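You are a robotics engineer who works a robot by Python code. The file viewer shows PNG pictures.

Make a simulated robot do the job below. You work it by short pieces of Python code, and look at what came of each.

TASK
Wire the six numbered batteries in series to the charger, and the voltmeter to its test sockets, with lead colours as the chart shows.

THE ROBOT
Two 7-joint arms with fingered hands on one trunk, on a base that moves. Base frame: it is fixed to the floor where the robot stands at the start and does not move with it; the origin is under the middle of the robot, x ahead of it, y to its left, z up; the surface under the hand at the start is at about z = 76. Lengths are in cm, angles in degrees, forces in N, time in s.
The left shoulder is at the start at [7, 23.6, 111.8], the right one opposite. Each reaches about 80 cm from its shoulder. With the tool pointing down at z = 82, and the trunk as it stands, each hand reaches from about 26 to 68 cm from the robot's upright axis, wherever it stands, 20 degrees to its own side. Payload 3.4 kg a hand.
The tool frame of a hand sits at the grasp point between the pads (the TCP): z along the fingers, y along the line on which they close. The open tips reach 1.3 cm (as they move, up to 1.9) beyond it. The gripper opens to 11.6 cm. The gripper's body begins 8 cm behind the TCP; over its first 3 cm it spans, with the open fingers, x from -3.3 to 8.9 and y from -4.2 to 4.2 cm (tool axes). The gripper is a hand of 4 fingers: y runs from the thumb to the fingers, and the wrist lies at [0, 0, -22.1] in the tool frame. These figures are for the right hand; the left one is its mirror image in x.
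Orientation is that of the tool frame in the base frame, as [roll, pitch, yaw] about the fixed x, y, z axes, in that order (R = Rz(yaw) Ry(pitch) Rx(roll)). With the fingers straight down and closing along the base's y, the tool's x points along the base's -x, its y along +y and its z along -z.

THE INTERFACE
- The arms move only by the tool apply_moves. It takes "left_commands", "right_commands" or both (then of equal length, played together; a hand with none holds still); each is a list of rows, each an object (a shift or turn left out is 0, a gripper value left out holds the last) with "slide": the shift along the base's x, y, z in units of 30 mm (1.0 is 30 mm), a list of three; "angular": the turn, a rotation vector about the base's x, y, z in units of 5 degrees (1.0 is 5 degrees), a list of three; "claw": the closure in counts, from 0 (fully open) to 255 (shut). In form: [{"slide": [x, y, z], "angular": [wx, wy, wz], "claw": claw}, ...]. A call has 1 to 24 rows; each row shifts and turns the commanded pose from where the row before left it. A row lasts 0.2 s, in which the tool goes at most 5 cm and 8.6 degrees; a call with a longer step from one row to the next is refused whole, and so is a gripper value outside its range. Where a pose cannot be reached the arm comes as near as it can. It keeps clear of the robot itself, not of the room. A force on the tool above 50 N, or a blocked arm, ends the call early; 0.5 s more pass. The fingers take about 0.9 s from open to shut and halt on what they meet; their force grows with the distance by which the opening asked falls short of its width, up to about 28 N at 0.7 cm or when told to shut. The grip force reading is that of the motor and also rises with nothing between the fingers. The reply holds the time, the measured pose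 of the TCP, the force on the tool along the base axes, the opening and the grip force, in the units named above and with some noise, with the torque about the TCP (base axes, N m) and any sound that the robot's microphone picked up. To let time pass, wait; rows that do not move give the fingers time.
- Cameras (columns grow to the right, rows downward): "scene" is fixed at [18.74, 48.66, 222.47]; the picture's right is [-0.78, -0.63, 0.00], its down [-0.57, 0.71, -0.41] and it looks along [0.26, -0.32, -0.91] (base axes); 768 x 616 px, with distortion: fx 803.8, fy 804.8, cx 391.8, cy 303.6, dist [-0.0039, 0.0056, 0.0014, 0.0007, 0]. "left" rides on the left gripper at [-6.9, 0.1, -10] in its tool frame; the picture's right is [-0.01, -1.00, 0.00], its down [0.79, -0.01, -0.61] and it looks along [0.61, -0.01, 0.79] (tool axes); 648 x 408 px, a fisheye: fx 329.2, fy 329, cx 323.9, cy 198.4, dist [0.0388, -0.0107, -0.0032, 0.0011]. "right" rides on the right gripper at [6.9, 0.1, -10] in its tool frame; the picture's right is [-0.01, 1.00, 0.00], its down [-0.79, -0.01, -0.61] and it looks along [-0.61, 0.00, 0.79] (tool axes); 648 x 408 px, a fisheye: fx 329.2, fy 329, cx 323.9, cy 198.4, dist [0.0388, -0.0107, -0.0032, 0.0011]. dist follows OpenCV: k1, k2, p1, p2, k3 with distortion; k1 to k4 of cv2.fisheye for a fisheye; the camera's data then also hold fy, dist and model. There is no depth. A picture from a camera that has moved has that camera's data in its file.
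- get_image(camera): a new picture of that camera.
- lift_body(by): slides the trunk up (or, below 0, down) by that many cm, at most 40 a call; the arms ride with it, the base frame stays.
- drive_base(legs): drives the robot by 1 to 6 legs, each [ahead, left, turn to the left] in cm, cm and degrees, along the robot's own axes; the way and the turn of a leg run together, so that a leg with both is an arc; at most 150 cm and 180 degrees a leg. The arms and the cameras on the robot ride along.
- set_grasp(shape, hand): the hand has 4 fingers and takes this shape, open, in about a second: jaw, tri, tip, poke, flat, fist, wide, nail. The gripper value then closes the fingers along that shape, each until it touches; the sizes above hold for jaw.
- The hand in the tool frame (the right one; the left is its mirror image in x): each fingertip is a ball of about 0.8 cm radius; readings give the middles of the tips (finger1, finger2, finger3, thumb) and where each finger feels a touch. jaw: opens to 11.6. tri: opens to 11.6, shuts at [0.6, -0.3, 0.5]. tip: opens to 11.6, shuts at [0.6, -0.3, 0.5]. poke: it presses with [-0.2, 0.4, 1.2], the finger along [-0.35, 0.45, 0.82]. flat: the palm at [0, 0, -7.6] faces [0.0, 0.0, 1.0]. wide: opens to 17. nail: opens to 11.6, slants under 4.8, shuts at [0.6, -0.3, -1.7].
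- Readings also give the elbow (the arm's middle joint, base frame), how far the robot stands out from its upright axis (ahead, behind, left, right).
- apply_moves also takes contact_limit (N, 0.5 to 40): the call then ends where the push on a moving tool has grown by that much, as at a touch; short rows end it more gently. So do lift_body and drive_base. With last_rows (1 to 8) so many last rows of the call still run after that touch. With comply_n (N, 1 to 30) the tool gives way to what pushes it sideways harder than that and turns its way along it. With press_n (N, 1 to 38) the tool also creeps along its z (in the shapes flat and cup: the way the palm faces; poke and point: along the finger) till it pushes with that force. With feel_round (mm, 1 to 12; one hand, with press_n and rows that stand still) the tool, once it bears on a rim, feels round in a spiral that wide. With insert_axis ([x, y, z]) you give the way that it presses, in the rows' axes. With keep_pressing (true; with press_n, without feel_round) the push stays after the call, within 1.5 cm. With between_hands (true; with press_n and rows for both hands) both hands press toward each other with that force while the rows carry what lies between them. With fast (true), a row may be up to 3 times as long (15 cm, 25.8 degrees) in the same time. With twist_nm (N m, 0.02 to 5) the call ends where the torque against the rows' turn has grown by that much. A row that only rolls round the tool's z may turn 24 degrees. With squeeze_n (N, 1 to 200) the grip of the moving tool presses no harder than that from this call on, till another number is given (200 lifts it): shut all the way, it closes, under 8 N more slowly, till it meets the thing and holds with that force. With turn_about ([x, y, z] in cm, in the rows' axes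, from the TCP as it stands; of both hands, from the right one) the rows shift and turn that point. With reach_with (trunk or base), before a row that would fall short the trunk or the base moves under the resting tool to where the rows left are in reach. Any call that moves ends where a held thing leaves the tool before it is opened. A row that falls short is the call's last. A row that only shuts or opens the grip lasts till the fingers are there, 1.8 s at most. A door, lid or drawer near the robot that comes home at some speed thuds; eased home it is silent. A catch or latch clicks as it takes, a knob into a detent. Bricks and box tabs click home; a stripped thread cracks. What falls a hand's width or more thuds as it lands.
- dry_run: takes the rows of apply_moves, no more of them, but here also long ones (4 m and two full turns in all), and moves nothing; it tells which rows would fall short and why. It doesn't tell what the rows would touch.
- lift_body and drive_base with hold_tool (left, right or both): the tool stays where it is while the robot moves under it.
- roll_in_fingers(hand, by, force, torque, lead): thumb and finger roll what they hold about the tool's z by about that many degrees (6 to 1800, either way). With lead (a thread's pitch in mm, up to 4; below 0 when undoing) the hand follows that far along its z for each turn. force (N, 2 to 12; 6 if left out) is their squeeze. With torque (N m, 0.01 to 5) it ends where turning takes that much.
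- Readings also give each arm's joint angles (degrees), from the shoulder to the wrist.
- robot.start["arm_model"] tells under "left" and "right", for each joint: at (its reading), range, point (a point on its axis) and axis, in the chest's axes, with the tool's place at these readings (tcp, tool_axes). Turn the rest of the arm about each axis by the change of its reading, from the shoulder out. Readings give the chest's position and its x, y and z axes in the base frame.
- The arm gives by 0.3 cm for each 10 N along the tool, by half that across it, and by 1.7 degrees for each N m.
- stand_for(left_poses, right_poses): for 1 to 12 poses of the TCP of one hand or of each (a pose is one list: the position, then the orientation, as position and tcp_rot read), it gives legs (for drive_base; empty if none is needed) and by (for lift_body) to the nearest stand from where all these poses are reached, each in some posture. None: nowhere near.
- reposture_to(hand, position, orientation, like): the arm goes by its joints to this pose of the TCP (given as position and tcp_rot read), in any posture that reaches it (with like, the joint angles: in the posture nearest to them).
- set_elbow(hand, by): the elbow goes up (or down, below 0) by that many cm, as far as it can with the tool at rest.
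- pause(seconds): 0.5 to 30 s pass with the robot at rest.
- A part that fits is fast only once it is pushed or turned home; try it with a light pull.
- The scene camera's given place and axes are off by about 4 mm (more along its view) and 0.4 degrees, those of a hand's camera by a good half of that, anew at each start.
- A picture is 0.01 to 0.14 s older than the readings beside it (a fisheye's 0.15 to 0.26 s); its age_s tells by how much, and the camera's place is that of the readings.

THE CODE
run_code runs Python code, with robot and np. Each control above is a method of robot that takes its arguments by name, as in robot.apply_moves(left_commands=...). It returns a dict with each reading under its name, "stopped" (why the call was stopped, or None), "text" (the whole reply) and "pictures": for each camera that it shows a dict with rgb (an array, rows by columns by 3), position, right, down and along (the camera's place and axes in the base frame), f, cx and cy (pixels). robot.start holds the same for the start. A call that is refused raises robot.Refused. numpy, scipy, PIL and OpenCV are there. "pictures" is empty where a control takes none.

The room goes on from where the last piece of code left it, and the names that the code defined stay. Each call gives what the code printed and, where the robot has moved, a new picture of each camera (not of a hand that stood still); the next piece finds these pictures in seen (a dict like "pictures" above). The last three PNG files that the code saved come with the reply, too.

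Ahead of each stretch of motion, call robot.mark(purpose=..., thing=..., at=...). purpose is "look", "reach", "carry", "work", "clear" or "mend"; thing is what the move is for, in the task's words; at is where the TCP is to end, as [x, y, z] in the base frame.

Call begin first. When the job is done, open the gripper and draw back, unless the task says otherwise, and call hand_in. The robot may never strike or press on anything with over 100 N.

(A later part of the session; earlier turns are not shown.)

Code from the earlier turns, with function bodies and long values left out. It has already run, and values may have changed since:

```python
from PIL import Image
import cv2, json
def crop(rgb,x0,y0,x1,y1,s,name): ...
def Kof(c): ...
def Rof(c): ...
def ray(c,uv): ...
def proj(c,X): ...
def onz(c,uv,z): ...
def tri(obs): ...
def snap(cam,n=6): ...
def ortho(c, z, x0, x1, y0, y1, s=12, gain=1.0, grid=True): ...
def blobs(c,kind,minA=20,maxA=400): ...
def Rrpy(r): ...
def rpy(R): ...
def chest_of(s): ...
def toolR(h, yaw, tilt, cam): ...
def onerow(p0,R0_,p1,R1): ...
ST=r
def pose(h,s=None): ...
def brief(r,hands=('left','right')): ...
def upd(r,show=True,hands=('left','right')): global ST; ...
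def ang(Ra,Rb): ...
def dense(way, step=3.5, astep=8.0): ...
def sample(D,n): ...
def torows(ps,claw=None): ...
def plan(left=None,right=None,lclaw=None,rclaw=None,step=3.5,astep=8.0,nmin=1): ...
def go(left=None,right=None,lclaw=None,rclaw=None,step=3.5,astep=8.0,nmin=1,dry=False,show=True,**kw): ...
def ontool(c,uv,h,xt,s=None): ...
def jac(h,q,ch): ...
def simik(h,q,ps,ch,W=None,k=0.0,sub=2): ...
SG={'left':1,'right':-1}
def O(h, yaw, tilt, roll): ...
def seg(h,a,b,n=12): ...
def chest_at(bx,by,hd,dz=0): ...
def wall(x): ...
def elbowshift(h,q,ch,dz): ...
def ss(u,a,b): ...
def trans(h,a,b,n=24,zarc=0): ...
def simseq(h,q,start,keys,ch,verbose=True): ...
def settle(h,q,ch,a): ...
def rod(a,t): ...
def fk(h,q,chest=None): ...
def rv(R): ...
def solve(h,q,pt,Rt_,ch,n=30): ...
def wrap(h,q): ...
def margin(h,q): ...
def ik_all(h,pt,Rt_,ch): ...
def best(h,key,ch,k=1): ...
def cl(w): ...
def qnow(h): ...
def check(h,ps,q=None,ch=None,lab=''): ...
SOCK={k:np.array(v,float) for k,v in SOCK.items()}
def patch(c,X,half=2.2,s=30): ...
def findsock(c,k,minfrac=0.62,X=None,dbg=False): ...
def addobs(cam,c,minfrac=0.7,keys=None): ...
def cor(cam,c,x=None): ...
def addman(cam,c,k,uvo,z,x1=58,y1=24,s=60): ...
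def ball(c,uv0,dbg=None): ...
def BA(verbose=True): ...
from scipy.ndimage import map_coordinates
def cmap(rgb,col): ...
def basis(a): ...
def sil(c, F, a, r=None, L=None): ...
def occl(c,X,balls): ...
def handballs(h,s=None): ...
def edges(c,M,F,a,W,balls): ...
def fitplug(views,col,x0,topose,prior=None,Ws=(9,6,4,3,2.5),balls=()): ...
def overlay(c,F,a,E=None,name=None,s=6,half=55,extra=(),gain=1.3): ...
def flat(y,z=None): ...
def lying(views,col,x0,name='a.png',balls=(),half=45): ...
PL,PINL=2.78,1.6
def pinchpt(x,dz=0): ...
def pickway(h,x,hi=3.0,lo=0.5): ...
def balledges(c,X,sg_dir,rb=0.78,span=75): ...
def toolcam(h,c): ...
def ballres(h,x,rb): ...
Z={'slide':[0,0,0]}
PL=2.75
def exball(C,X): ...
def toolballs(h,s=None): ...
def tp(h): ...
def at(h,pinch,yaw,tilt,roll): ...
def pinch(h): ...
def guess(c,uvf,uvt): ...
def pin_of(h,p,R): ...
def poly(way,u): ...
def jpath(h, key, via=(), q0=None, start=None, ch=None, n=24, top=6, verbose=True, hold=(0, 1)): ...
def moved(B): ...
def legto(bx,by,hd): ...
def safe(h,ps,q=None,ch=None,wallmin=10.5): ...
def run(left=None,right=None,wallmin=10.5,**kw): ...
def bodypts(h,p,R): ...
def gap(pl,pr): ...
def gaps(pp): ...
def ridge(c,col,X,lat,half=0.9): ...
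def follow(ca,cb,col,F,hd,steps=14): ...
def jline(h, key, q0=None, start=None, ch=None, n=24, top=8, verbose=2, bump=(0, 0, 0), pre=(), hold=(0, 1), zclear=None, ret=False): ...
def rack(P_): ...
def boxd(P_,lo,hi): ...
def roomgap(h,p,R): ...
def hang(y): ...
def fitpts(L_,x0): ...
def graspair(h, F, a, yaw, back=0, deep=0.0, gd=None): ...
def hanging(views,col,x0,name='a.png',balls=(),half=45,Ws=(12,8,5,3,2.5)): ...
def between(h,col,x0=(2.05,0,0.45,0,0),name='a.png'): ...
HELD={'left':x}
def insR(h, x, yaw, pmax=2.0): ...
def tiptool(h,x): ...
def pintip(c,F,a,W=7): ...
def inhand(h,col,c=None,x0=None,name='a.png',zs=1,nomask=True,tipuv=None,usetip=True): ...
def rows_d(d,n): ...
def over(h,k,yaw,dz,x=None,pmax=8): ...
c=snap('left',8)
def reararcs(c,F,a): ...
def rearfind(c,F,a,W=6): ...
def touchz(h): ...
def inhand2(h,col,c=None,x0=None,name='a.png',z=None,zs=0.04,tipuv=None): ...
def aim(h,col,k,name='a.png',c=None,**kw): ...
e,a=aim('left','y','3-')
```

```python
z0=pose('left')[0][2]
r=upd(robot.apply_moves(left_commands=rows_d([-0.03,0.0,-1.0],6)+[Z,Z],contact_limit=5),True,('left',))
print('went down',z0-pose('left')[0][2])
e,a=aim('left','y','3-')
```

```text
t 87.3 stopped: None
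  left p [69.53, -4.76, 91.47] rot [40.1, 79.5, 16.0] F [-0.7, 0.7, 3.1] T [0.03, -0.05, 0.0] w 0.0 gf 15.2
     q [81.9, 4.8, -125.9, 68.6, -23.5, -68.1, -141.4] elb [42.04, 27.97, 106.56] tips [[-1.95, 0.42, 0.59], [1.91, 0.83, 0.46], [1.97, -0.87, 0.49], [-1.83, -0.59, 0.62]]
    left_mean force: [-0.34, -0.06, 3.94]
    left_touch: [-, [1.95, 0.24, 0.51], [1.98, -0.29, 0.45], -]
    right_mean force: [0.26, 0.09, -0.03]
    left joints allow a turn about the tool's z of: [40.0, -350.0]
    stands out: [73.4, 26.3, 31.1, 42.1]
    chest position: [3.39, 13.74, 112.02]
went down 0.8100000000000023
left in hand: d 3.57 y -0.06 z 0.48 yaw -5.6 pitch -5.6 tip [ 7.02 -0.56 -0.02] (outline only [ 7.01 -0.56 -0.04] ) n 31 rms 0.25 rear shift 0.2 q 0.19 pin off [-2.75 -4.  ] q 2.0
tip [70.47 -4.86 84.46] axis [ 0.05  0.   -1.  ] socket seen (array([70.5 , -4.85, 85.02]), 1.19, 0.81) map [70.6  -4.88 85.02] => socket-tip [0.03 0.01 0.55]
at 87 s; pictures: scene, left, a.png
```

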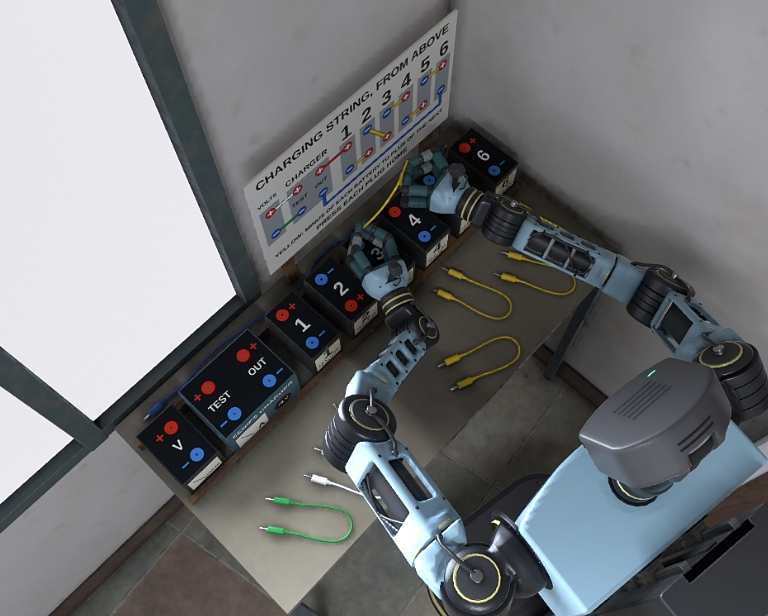

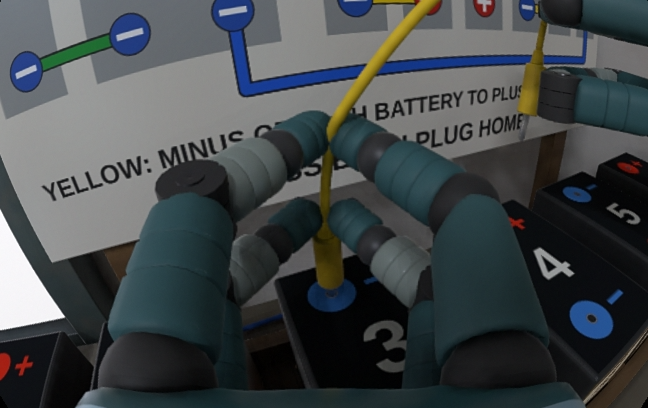

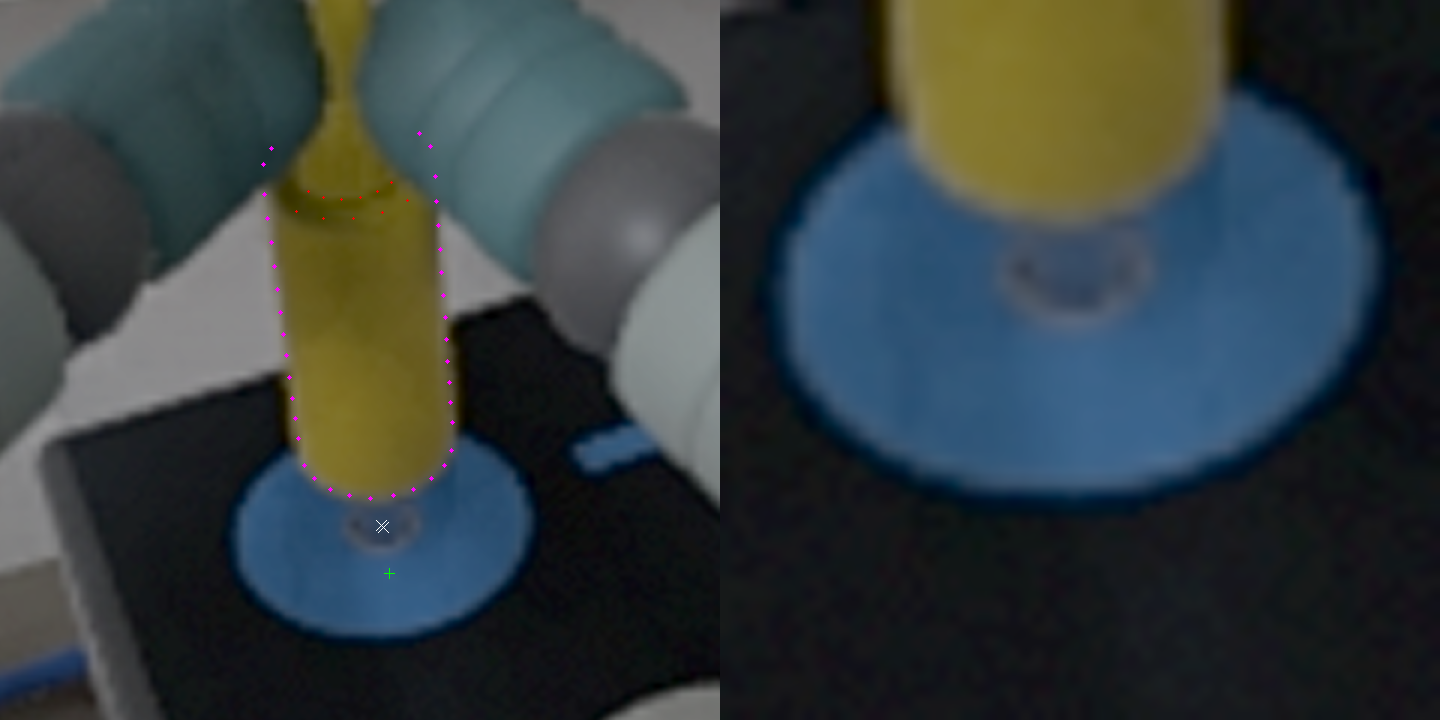

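```python
z0=pose('left')[0][2]
r=upd(robot.apply_moves(left_commands=rows_d([0.08,0.0,-0.8],5)+[Z,Z],contact_limit=12),True,('left',))
print('went down',z0-pose('left')[0][2])
e,a=aim('left','y','3-',name='b.png')
```

```text
t 88.9 stopped: None
  left p [69.61, -4.75, 90.95] rot [39.3, 79.3, 15.2] F [0.5, -0.5, 9.8] T [-0.02, -0.08, -0.02] w 0.0 gf 14.7
     q [80.9, 4.2, -126.2, 66.8, -24.3, -67.8, -140.6] elb [41.74, 27.45, 106.03] tips [[-1.95, 0.42, 0.59], [1.91, 0.83, 0.46], [1.97, -0.87, 0.49], [-1.83, -0.59, 0.62]]
    left_mean force: [0.46, -0.31, 9.55]
    left_touch: [-, [1.85, 0.3, 0.46], [2.03, -0.34, 0.47], -]
    right_mean force: [-0.05, 0.5, -0.1]
    left joints allow a turn about the tool's z of: [40.0, -340.0]
    stands out: [73.3, 26.3, 30.8, 42.1]
    chest position: [3.3, 13.78, 112.19]
went down 0.519999999999996
left in hand: d 3.46 y -0.09 z 0.46 yaw -5.8 pitch -6.2 tip [ 6.9  -0.6  -0.08] (outline only [ 6.89 -0.6  -0.1 ] ) n 29 rms 0.25 rear shift 0.2 q 0.27 pin off [4.  3.5] q 2.4
tip [70.47 -4.74 84.11] axis [ 0.04  0.   -1.  ] socket seen (array([70.51, -4.75, 85.02]), 1.19, 0.81) map [70.6  -4.88 85.02] => socket-tip [ 0.04 -0.01  0.91]
at 89 s; pictures: scene, left, b.png
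```

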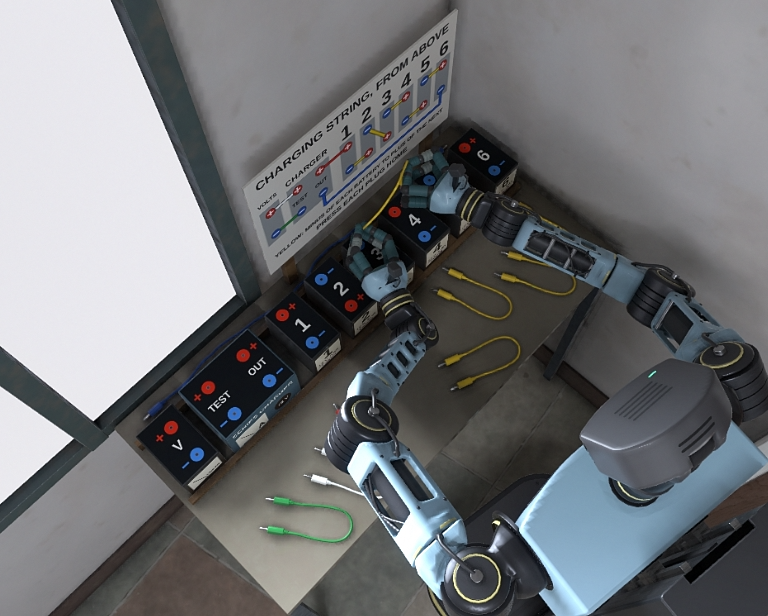

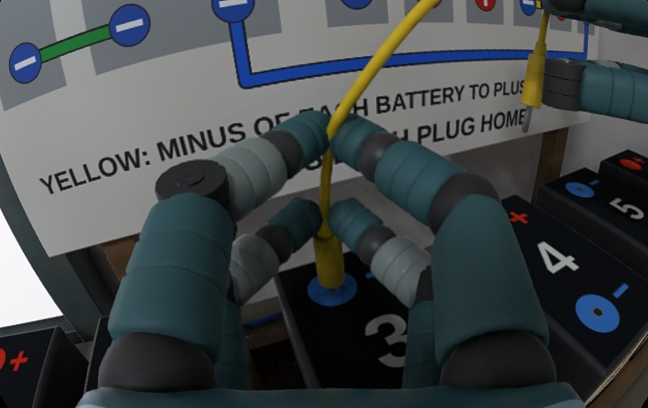

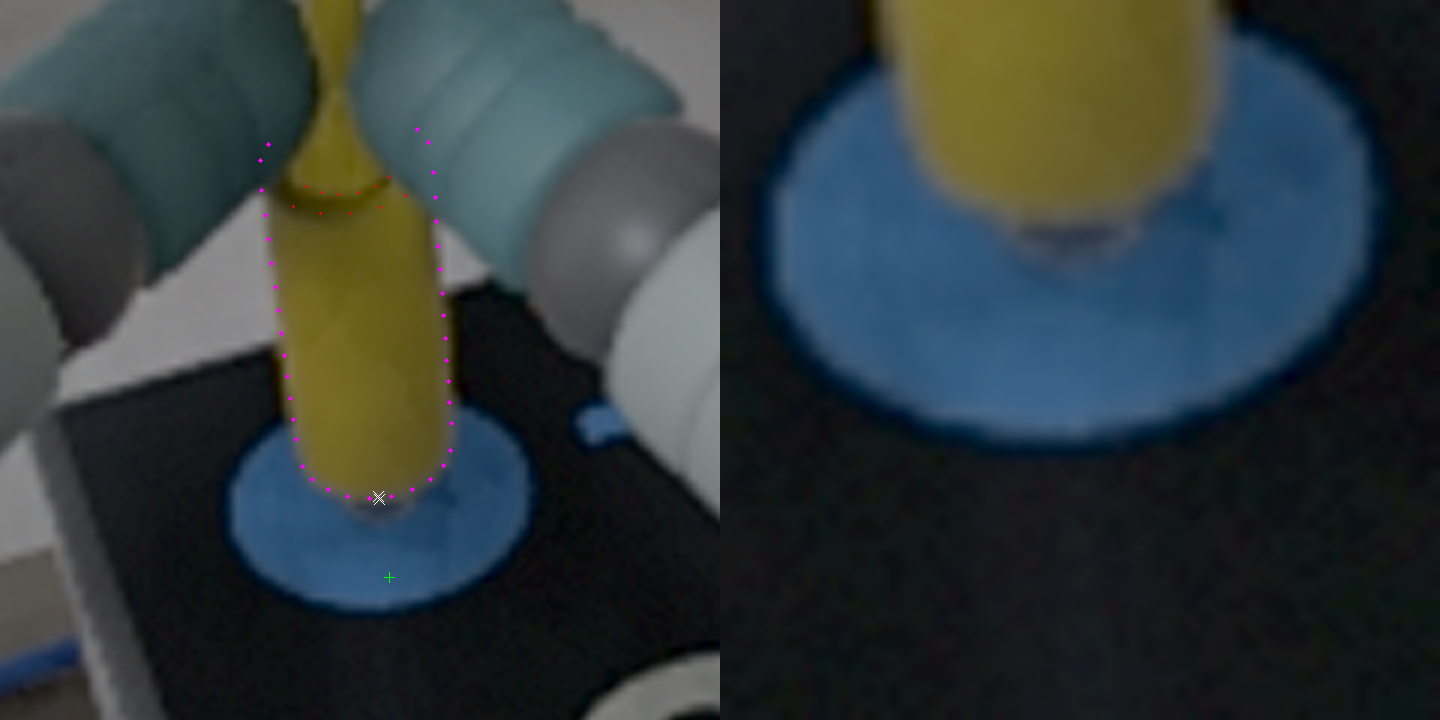

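```python
z0=pose('left')[0][2]
r=upd(robot.apply_moves(left_commands=rows_d([0.03,0.0,-1.0],6)+[Z,Z],contact_limit=14),True,('left',))
print('went down',z0-pose('left')[0][2])
e,a=aim('left','y','3-',name='b.png')
```

```text
t 90.7 stopped: None
  left p [69.69, -4.82, 90.17] rot [38.2, 79.0, 14.1] F [0.5, -0.4, 17.3] T [-0.06, -0.1, 0.02] w 0.0 gf 15.3
     q [79.4, 3.3, -126.5, 64.2, -25.3, -67.5, -139.4] elb [41.54, 27.17, 105.19] tips [[-1.95, 0.42, 0.59], [1.91, 0.83, 0.46], [1.97, -0.87, 0.49], [-1.83, -0.59, 0.62]]
    left_mean force: [0.62, -1.27, 16.49]
    left_touch: [-, [1.94, 0.27, 0.51], [2.0, -0.33, 0.54], -]
    right_mean force: [-0.39, 0.47, -0.47]
    left joints allow a turn about the tool's z of: [40.0, -340.0]
    stands out: [73.3, 26.3, 30.4, 42.1]
    chest position: [3.25, 13.77, 112.07]
    heard: snap
went down 0.7800000000000011
left in hand: d 3.38 y -0.08 z 0.52 yaw -5.9 pitch -8.4 tip [ 6.8  -0.59 -0.2 ] (outline only [ 6.8  -0.59 -0.2 ] ) n 29 rms 0.16 rear shift 0.0 q 0.16 pin off [-4. -4.] q 2.9
tip [70.5  -4.79 83.49] axis [ 0.01  0.01 -1.  ] socket seen (array([70.58, -4.83, 85.02]), 1.21, 0.81) map [70.6  -4.88 85.02] => socket-tip [ 0.08 -0.04  1.53]
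at 91 s; pictures: scene, left, b.png
```

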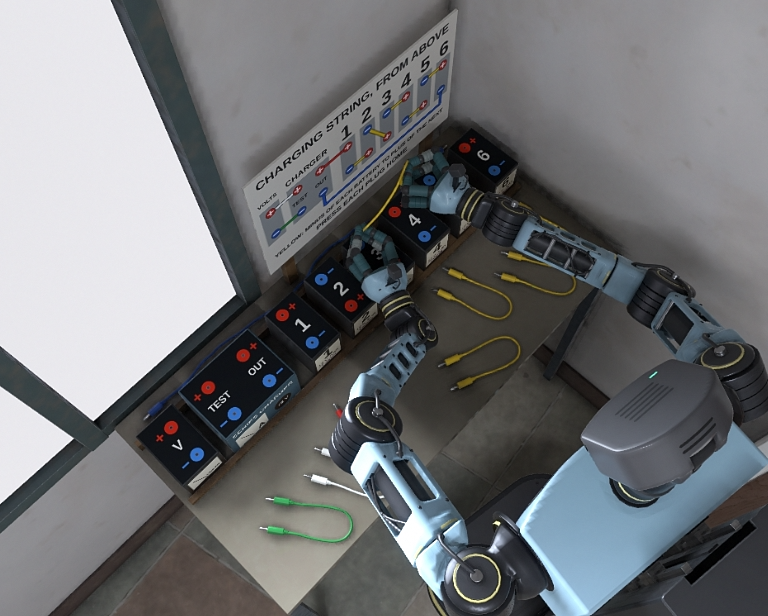

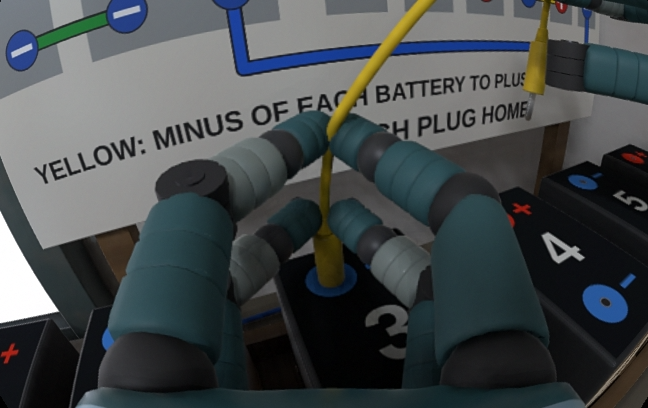

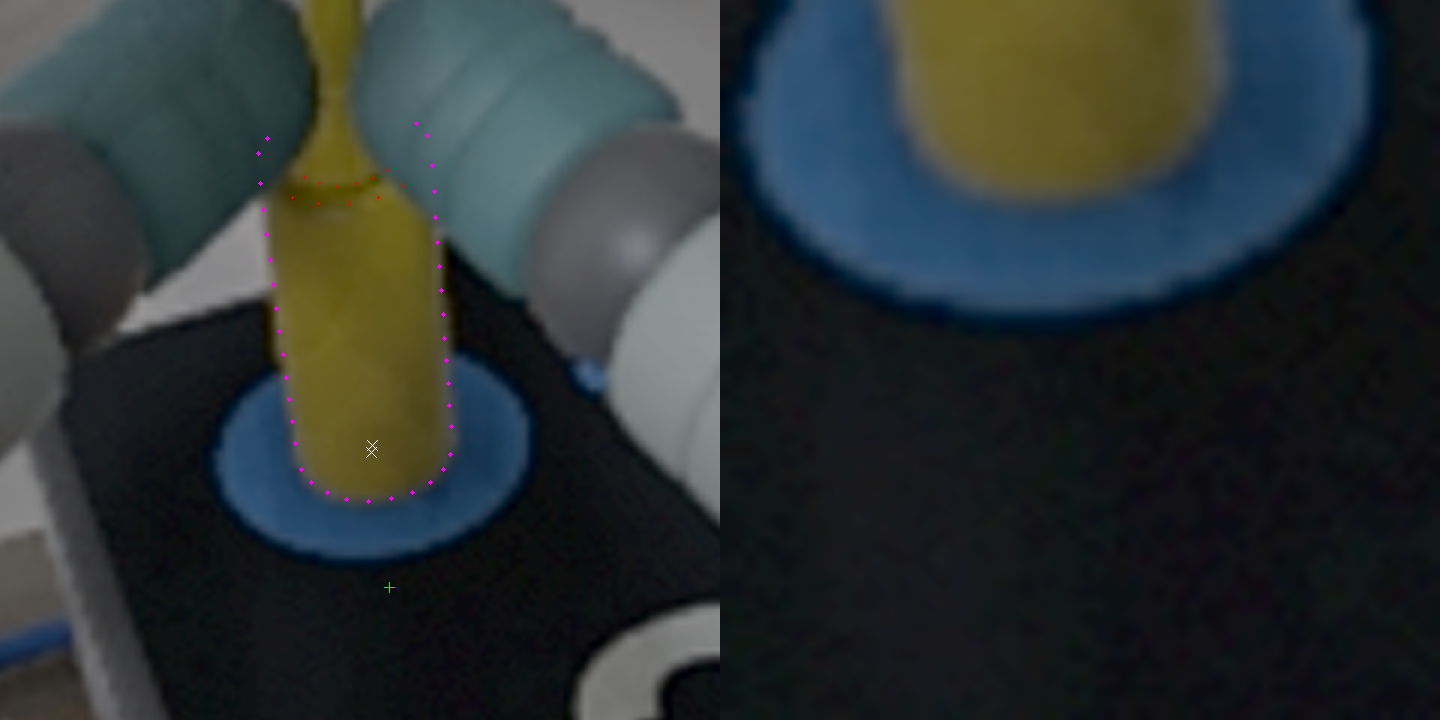

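```python
r=upd(robot.apply_moves(left_commands=rows_d([0,0,0.65],3)+[Z,Z]),True,('left',))
e,a=aim('left','y','3-',name='b.png')
```

```text
t 91.9 stopped: None
  left p [69.84, -4.89, 90.44] rot [39.9, 79.5, 15.8] F [0.0, -1.0, 4.8] T [-0.02, -0.02, 0.0] w 0.0 gf 15.2
     q [80.1, 3.8, -126.2, 65.5, -24.7, -67.3, -140.1] elb [41.79, 27.6, 105.8] tips [[-1.95, 0.42, 0.59], [1.91, 0.83, 0.46], [1.97, -0.87, 0.49], [-1.83, -0.59, 0.62]]
    left_mean force: [0.02, -0.52, 5.75]
    left_touch: [-, [1.88, 0.26, 0.54], [2.01, -0.28, 0.46], -]
    right_mean force: [0.3, -0.16, -0.3]
    left joints allow a turn about the tool's z of: [40.0, -340.0]
    stands out: [73.4, 26.3, 30.6, 42.1]
    chest position: [3.46, 13.67, 112.08]
left in hand: d 3.55 y -0.06 z 0.49 yaw -6.3 pitch -7.8 tip [ 6.97 -0.62 -0.21] (outline only [ 6.86 -0.62 -0.35] ) n 31 rms 0.19 rear shift 1.8 q 0.27 pin off [-3.5 -4. ] q 3.2
tip [70.5  -4.8  83.48] axis [ 0.01  0.01 -1.  ] socket seen (array([70.55, -4.8 , 85.02]), 1.21, 0.81) map [70.6  -4.88 85.02] => socket-tip [ 0.05 -0.    1.54]
at 92 s; pictures: scene, b.png
```

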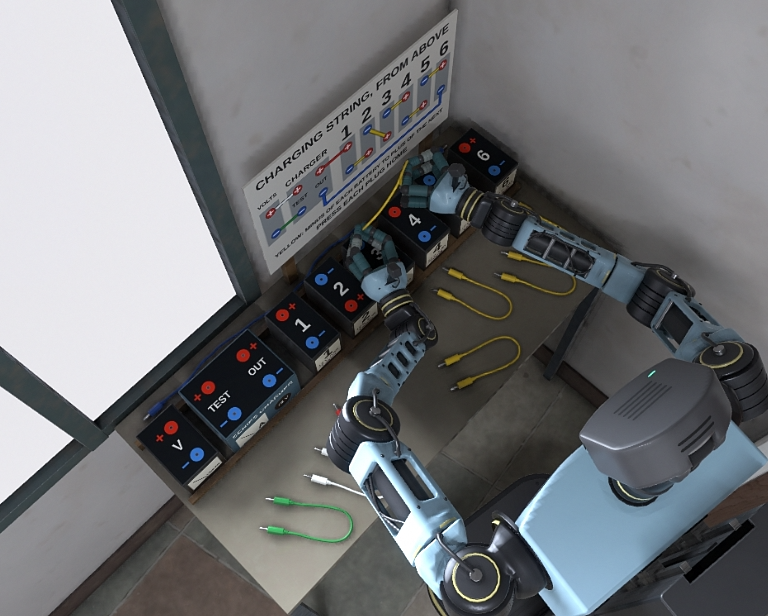

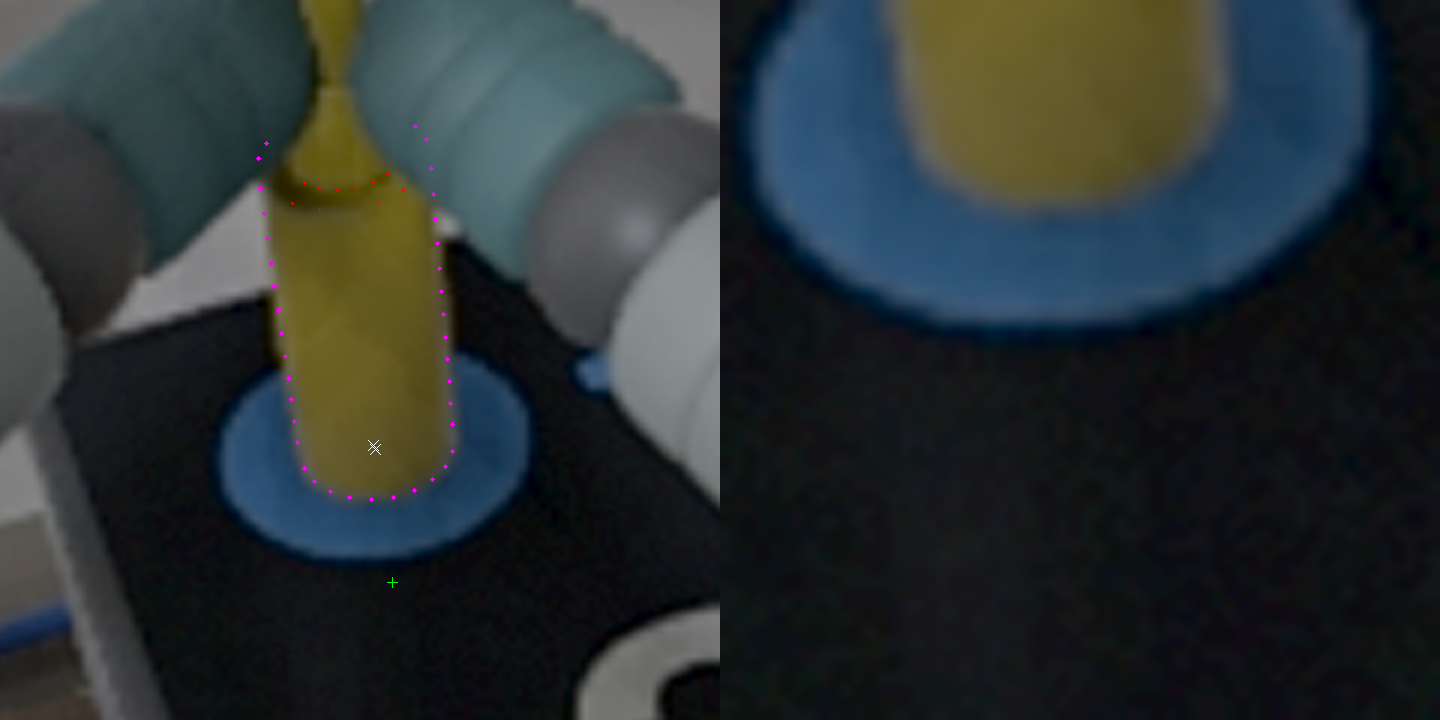

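```python
r=upd(robot.apply_moves(left_commands=rows_d([0,0,0.5],2)+[Z,Z,Z]),True,('left',))
e,a=aim('left','y','3-',name='b.png')
cl_=cor('left',snap('left',4)); crop((255*(cl_['rgb']/255.)**0.7).astype(np.uint8),480,0,648,170,5,'a.png')
```

```text
t 93.7 stopped: None
  left p [69.66, -4.73, 90.75] rot [41.3, 79.7, 17.2] F [1.0, -0.4, -2.1] T [0.0, 0.09, -0.01] w 0.0 gf 6.9
     q [81.0, 4.6, -125.9, 67.7, -24.0, -67.8, -141.1] elb [41.99, 27.95, 106.14] tips [[-1.86, 0.5, 0.6], [1.91, 0.83, 0.46], [1.97, -0.87, 0.49], [-1.83, -0.59, 0.62]]
    left_mean force: [0.74, -0.64, -0.31]
    left_touch: [-, [2.15, 0.17, 0.55], [2.2, -0.35, 0.52], -]
    right_mean force: [-0.1, 0.1, -0.06]
    left joints allow a turn about the tool's z of: [40.0, -340.0]
    stands out: [73.5, 26.3, 31.0, 42.2]
    chest position: [3.61, 13.62, 112.0]
left in hand: d 3.84 y -0.04 z 0.52 yaw -6.7 pitch -6.8 tip [ 7.27 -0.68 -0.12] (outline only [ 7.27 -0.68 -0.12] ) n 34 rms 0.33 rear shift 0.0 q 0.26 pin off [-3.75 -3.5 ] q 2.9
tip [70.59 -4.93 83.55] axis [ 0.01 -0.   -1.  ] socket seen (array([70.7 , -4.96, 85.02]), 1.22, 0.81) map [70.6  -4.88 85.02] => socket-tip [ 0.11 -0.03  1.47]
at 94 s; pictures: scene, right, left, b.png, a.png
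```

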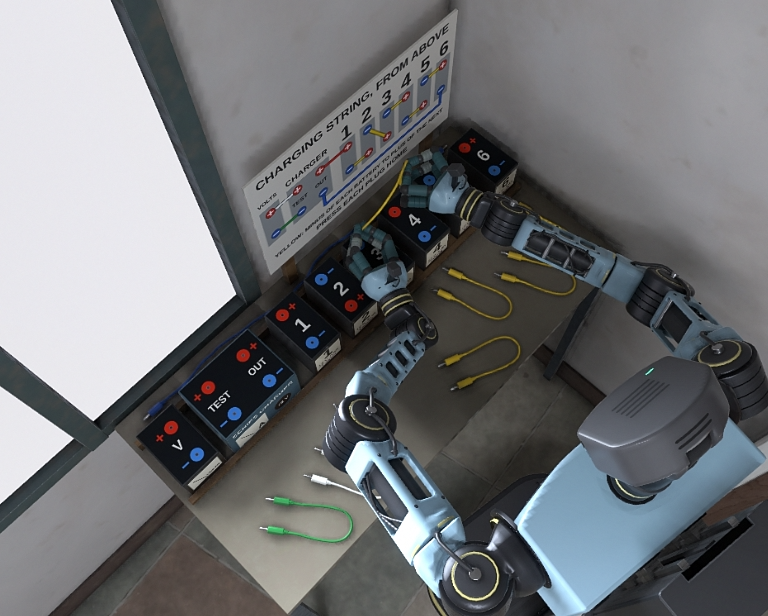

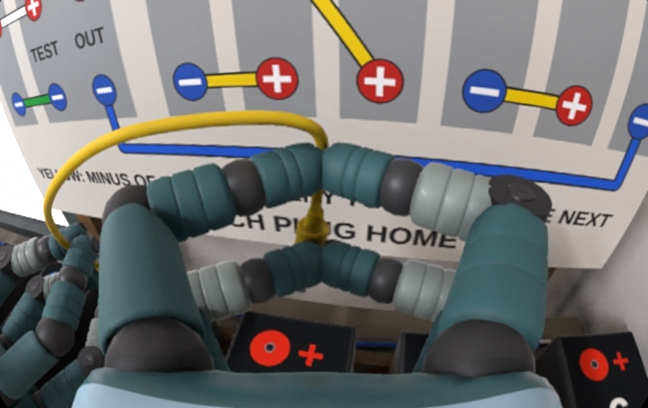

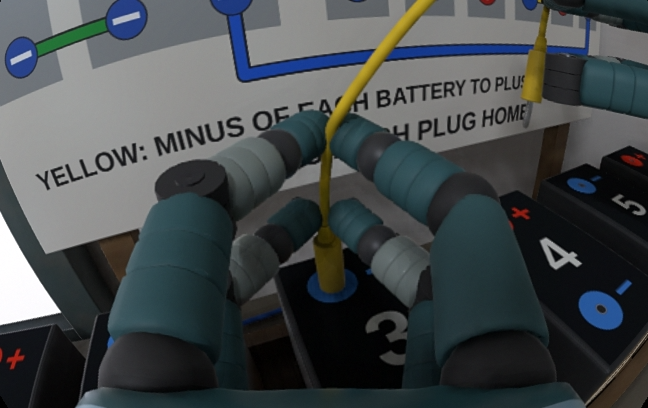

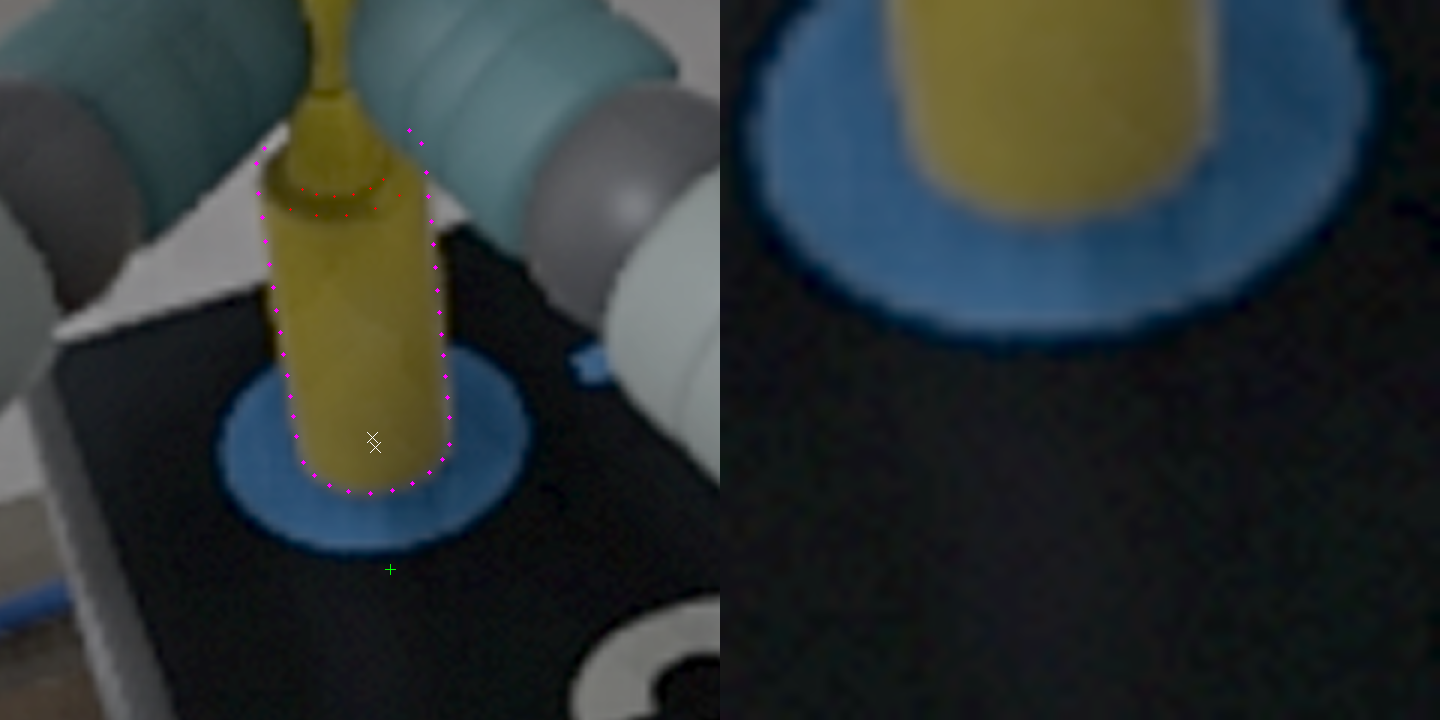

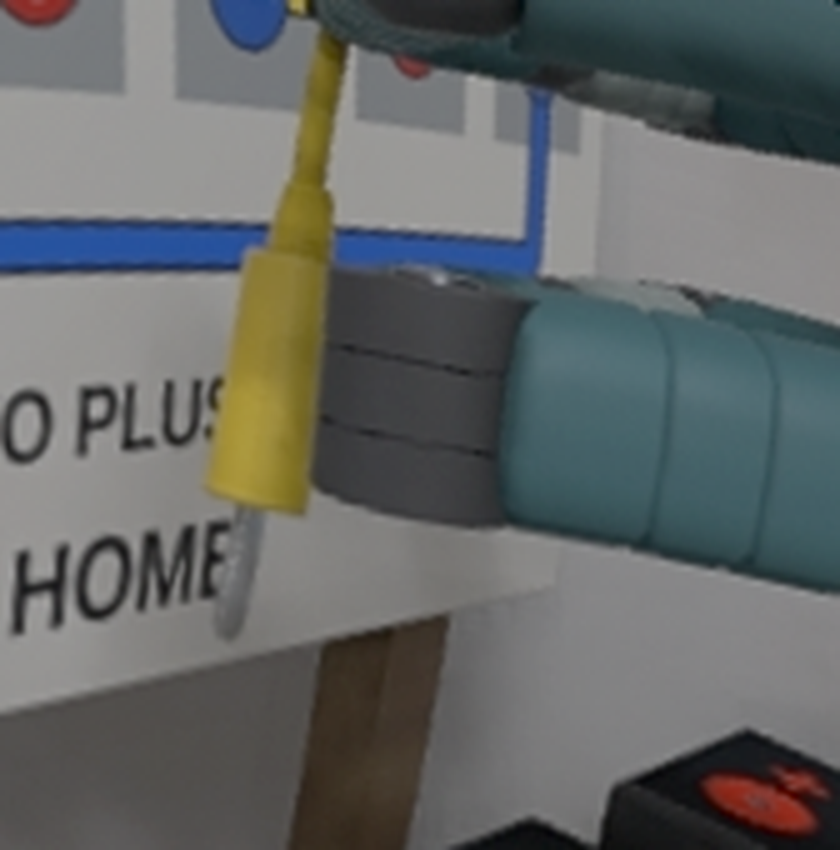

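```python
cr_=cor('right',snap('right',6)); cs_=cor('scene',snap('scene',5))
xa=fitpts([(cl_,1.6,(525.2,127)),(cl_,0,(531.2,100.3)),(cl_,-PL,(537.2,50)),(cr_,-PL-0.8,(314,215))],[70.5,-18,92,0,0])
xa=hanging([cl_,cr_],'y',xa,'a.png',handballs('right')[:0],Ws=(3,2.5))
F,a=hang(xa); p,R=pose('right'); print('face',R.T@(F-p),'axis',R.T@a,'tip',R.T@(F+a*PINL-p),'rear',R.T@(F-a*PL-p))
crop((255*(cr_['rgb']/255.)**0.6).astype(np.uint8),270,190,380,320,7,'b.png'); print(proj(cr_,F+a*PINL))
```

```text
[ 70.52 -18.17  91.87   7.56   2.45] [-0.6 -0.7 -0.2  0.6  3.9  4.4 -0.9 -3.5  0.3  0.1]
hanging face [ 70.44 -17.93  92.03] lean [4.  6.3] n [35, 15] rms 0.85
face [-3.97 -0.38 -0.48] axis [-0.99 -0.08  0.08] tip [-5.56 -0.51 -0.35] rear [-1.24 -0.16 -0.71]
[307.69 284.79]
at 94 s; pictures: a.png, b.png
```

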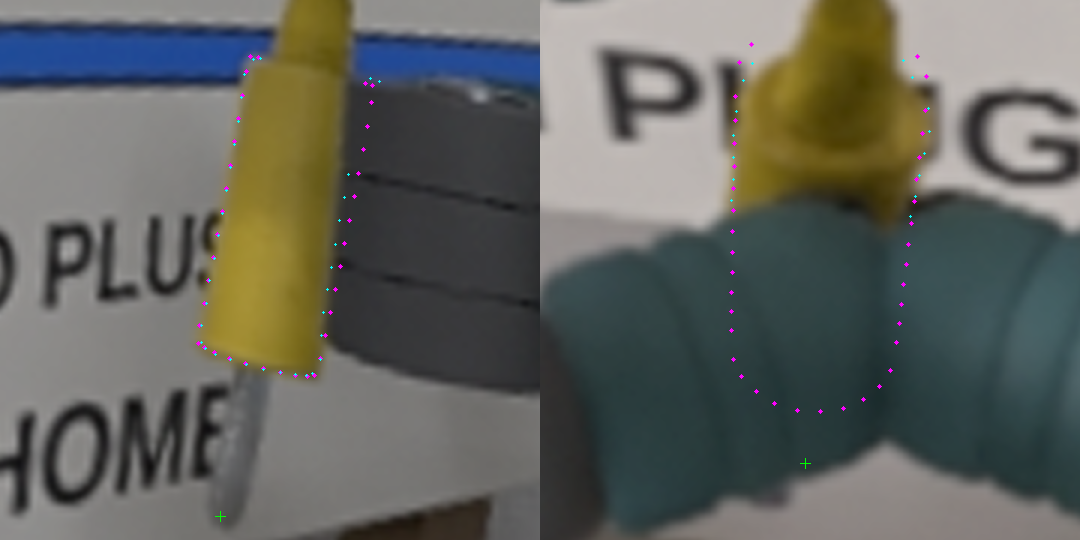

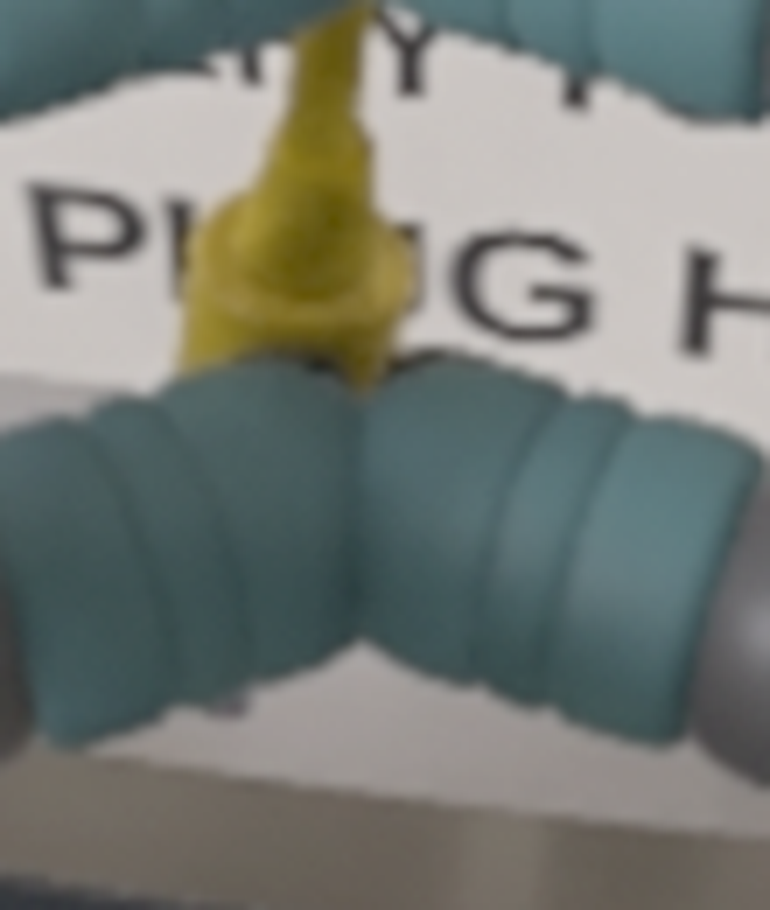

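```python
X,er=tri([(cl_,(525.2,127)),(cr_,(302.3,290))]); tc=cor('right',toolcam('right',cr_)); Rr=Rof(cr_).T@Rof(tc); pr_=cr_['position']-Rr@tc['position']; tipA=Rr.T@(X-pr_); print(X,er,tipA)
robot.mark(purpose='clear',thing='yellow lead, plug in battery 3 minus',at=[58,4,97])
upd(robot.apply_moves(left_commands=[{'claw':cl(3.2)}]),False)
p,R=pose('left'); wl=[(p-R[:,2]*3+[0,0,0.5],R),at('left',(58,4,95),-22,90,180)]
r=run(left=wl,show=False)
R4=O('right',5,90,180); wr=[(SOCK['4+']+[0,0,2.5]-R4@tipA,R4),(SOCK['4+']+[0,0,0.7]-R4@tipA,R4)]
out,pp,n=plan(right=wr,step=1.5); print(gaps(pp).round(1),[round(roomgap('right',*x),1) for x in pp['right']])
robot.mark(purpose='carry',thing='yellow lead, plug for battery 4 plus',at=wr[-1][0].round(1).tolist())
r=run(right=wr+[wr[-1]],step=1.5,show=False); r=upd(robot.pause(seconds=0.5))
c=snap('right',8); crop((255*(c['rgb']/255.)**0.6).astype(np.uint8),270,190,380,340,7,'a.png')
```

```text
[ 70.28 -17.53  90.43] [0.04456117311118425, 0.04456117311117433] [-5.44 -0.88 -0.56]
 left q [  94   27 -123  120  -15  -88 -151] elb [ 43.  38. 112.] elb zmin 107 wall(elb,wrist) 73.3 48.8 wrist zmin 88 margin 21 err 0.0 dq 12
[15.  13.9 13.  12.4 12.6] [5.4, 4.9, 3.8, 2.6, 1.2]
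 right q [ 33  18 -34  75 -16  -7 137] elb [ 18. -22.  91.] elb zmin 91 wall(elb,wrist) 16.9 23.7 wrist zmin 91 margin 33 err 0.0 dq 3
t 98.8 stopped: None
  left p [57.74, 4.22, 96.93] rot [70.0, 89.9, 47.9] F [0.5, -0.4, -0.4] T [-0.02, -0.03, -0.01] w 3.28 gf 0.1
     q [93.0, 27.8, -122.3, 119.7, -15.5, -87.8, -152.2] elb [43.13, 38.83, 111.76] tips [[-1.88, 2.39, 0.57], [1.92, 2.43, 0.53], [1.92, -2.39, 0.52], [-1.84, -2.48, 0.52]]
  right p [70.45, -15.7, 91.26] rot [-37.6, -89.9, -137.3] F [-0.8, -0.5, -1.6] T [0.01, -0.02, 0.03] w 0.01 gf 28.2
     q [32.8, 17.5, -33.1, 74.6, -15.1, -7.2, 135.5] elb [18.06, -21.54, 91.42] tips [[1.93, 0.73, -1.68], [-1.91, 0.5, -2.1], [-1.93, -0.51, -2.07], [1.88, -0.5, -1.59]]
    left_mean force: [0.02, 0.13, 0.3]
    right_mean force: [0.1, 0.0, -0.29]
    stands out: [72.3, 26.3, 41.2, 37.7]
    chest position: [3.54, 13.8, 111.99]
at 99 s; pictures: scene, right, left, a.png
```

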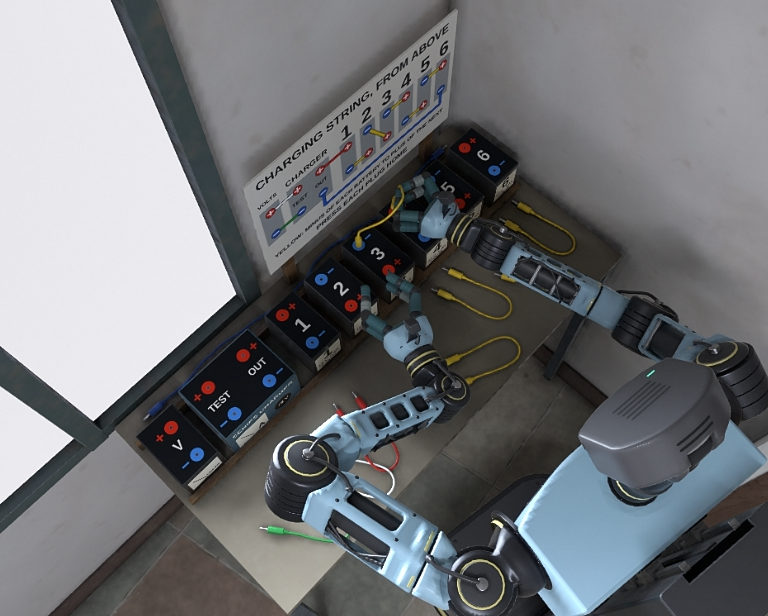

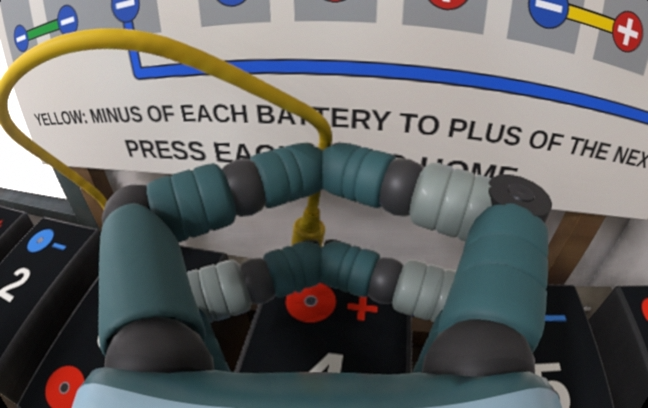

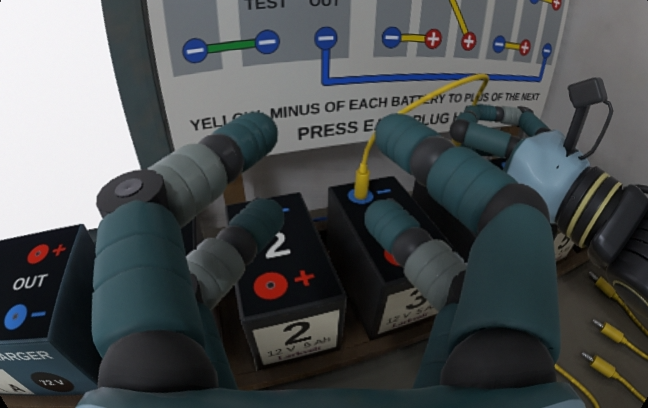

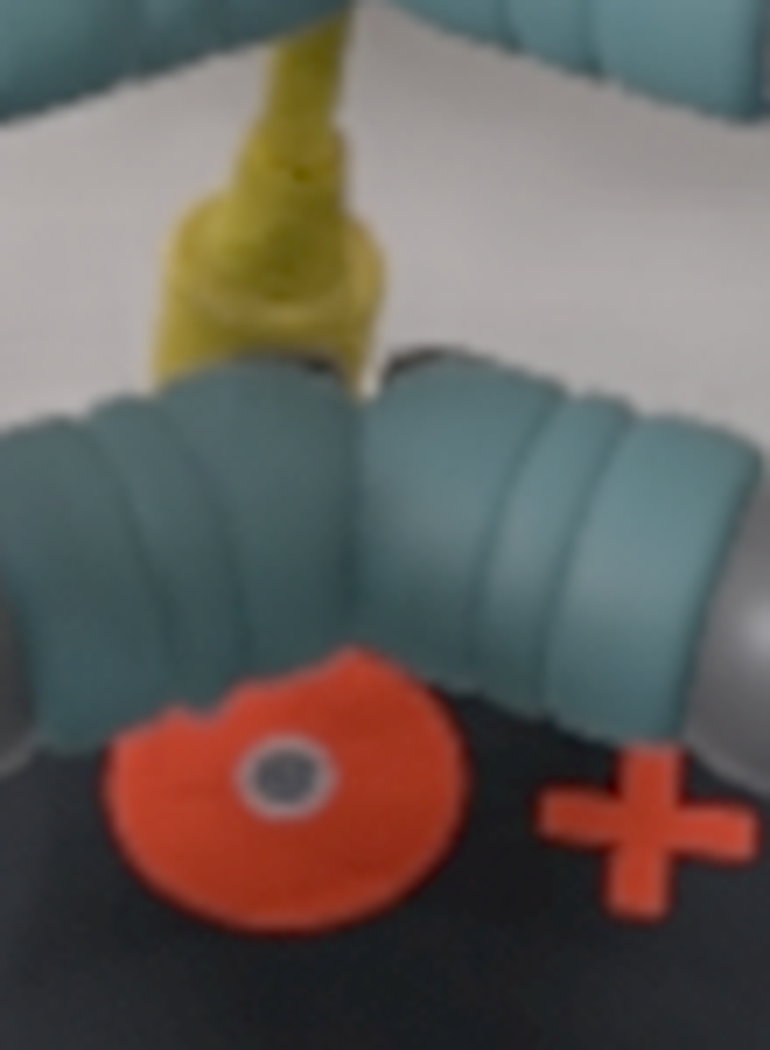

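```python
def camtool(h,c):
    cw=cor(h,c); tc=cor(h,toolcam(h,c)); R=Rof(cw).T@Rof(tc); return cw,tc,cw['position']-R@tc['position'],R
def aimA(c,uv):
    cw,tc,p,R=camtool('right',c); d=ray(tc,uv); t=tc['position']+d*(-5.43-tc['position'][0])/d[0]; tip=p+R@t; f=findsock(cw,'4+',0.3); print(t,tip,f[1:],f[1]-tip); return f[1]-tip
e=aimA(c,(298.5,291.6))
r=upd(robot.apply_moves(right_commands=rows_d([e[0],e[1],e[2]+0.25],2)+[Z]*4),True,('right',))
c=snap('right',8); crop((255*(c['rgb']/255.)**0.6).astype(np.uint8),270,260,340,330,12,'a.png')
```

```text
[-5.43 -1.04 -0.71] [ 69.59 -14.57  85.84] (array([ 69.71, -15.07,  85.02]), np.float64(1.2054651356329051), 0.7777777777777778) [ 0.12 -0.5  -0.82]
t 100.1 stopped: None
  right p [70.55, -16.03, 90.61] rot [-35.2, -89.9, -139.8] F [1.1, 0.0, -0.1] T [0.03, 0.0, -0.03] w 0.01 gf 27.7
     q [32.7, 17.2, -32.5, 73.2, -15.2, -5.8, 135.2] elb [18.05, -21.63, 90.71] tips [[1.93, 0.73, -1.68], [-1.91, 0.5, -2.1], [-1.93, -0.51, -2.07], [1.88, -0.5, -1.59]]
    left_mean force: [0.1, -0.04, 0.16]
    right_mean force: [0.17, -0.07, -0.14]
    right joints allow a turn about the tool's z of: [150.0, -360.0]
    stands out: [72.5, 26.3, 41.2, 37.5]
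    chest position: [3.54, 13.8, 111.99]
at 100 s; pictures: scene, right, a.png
```

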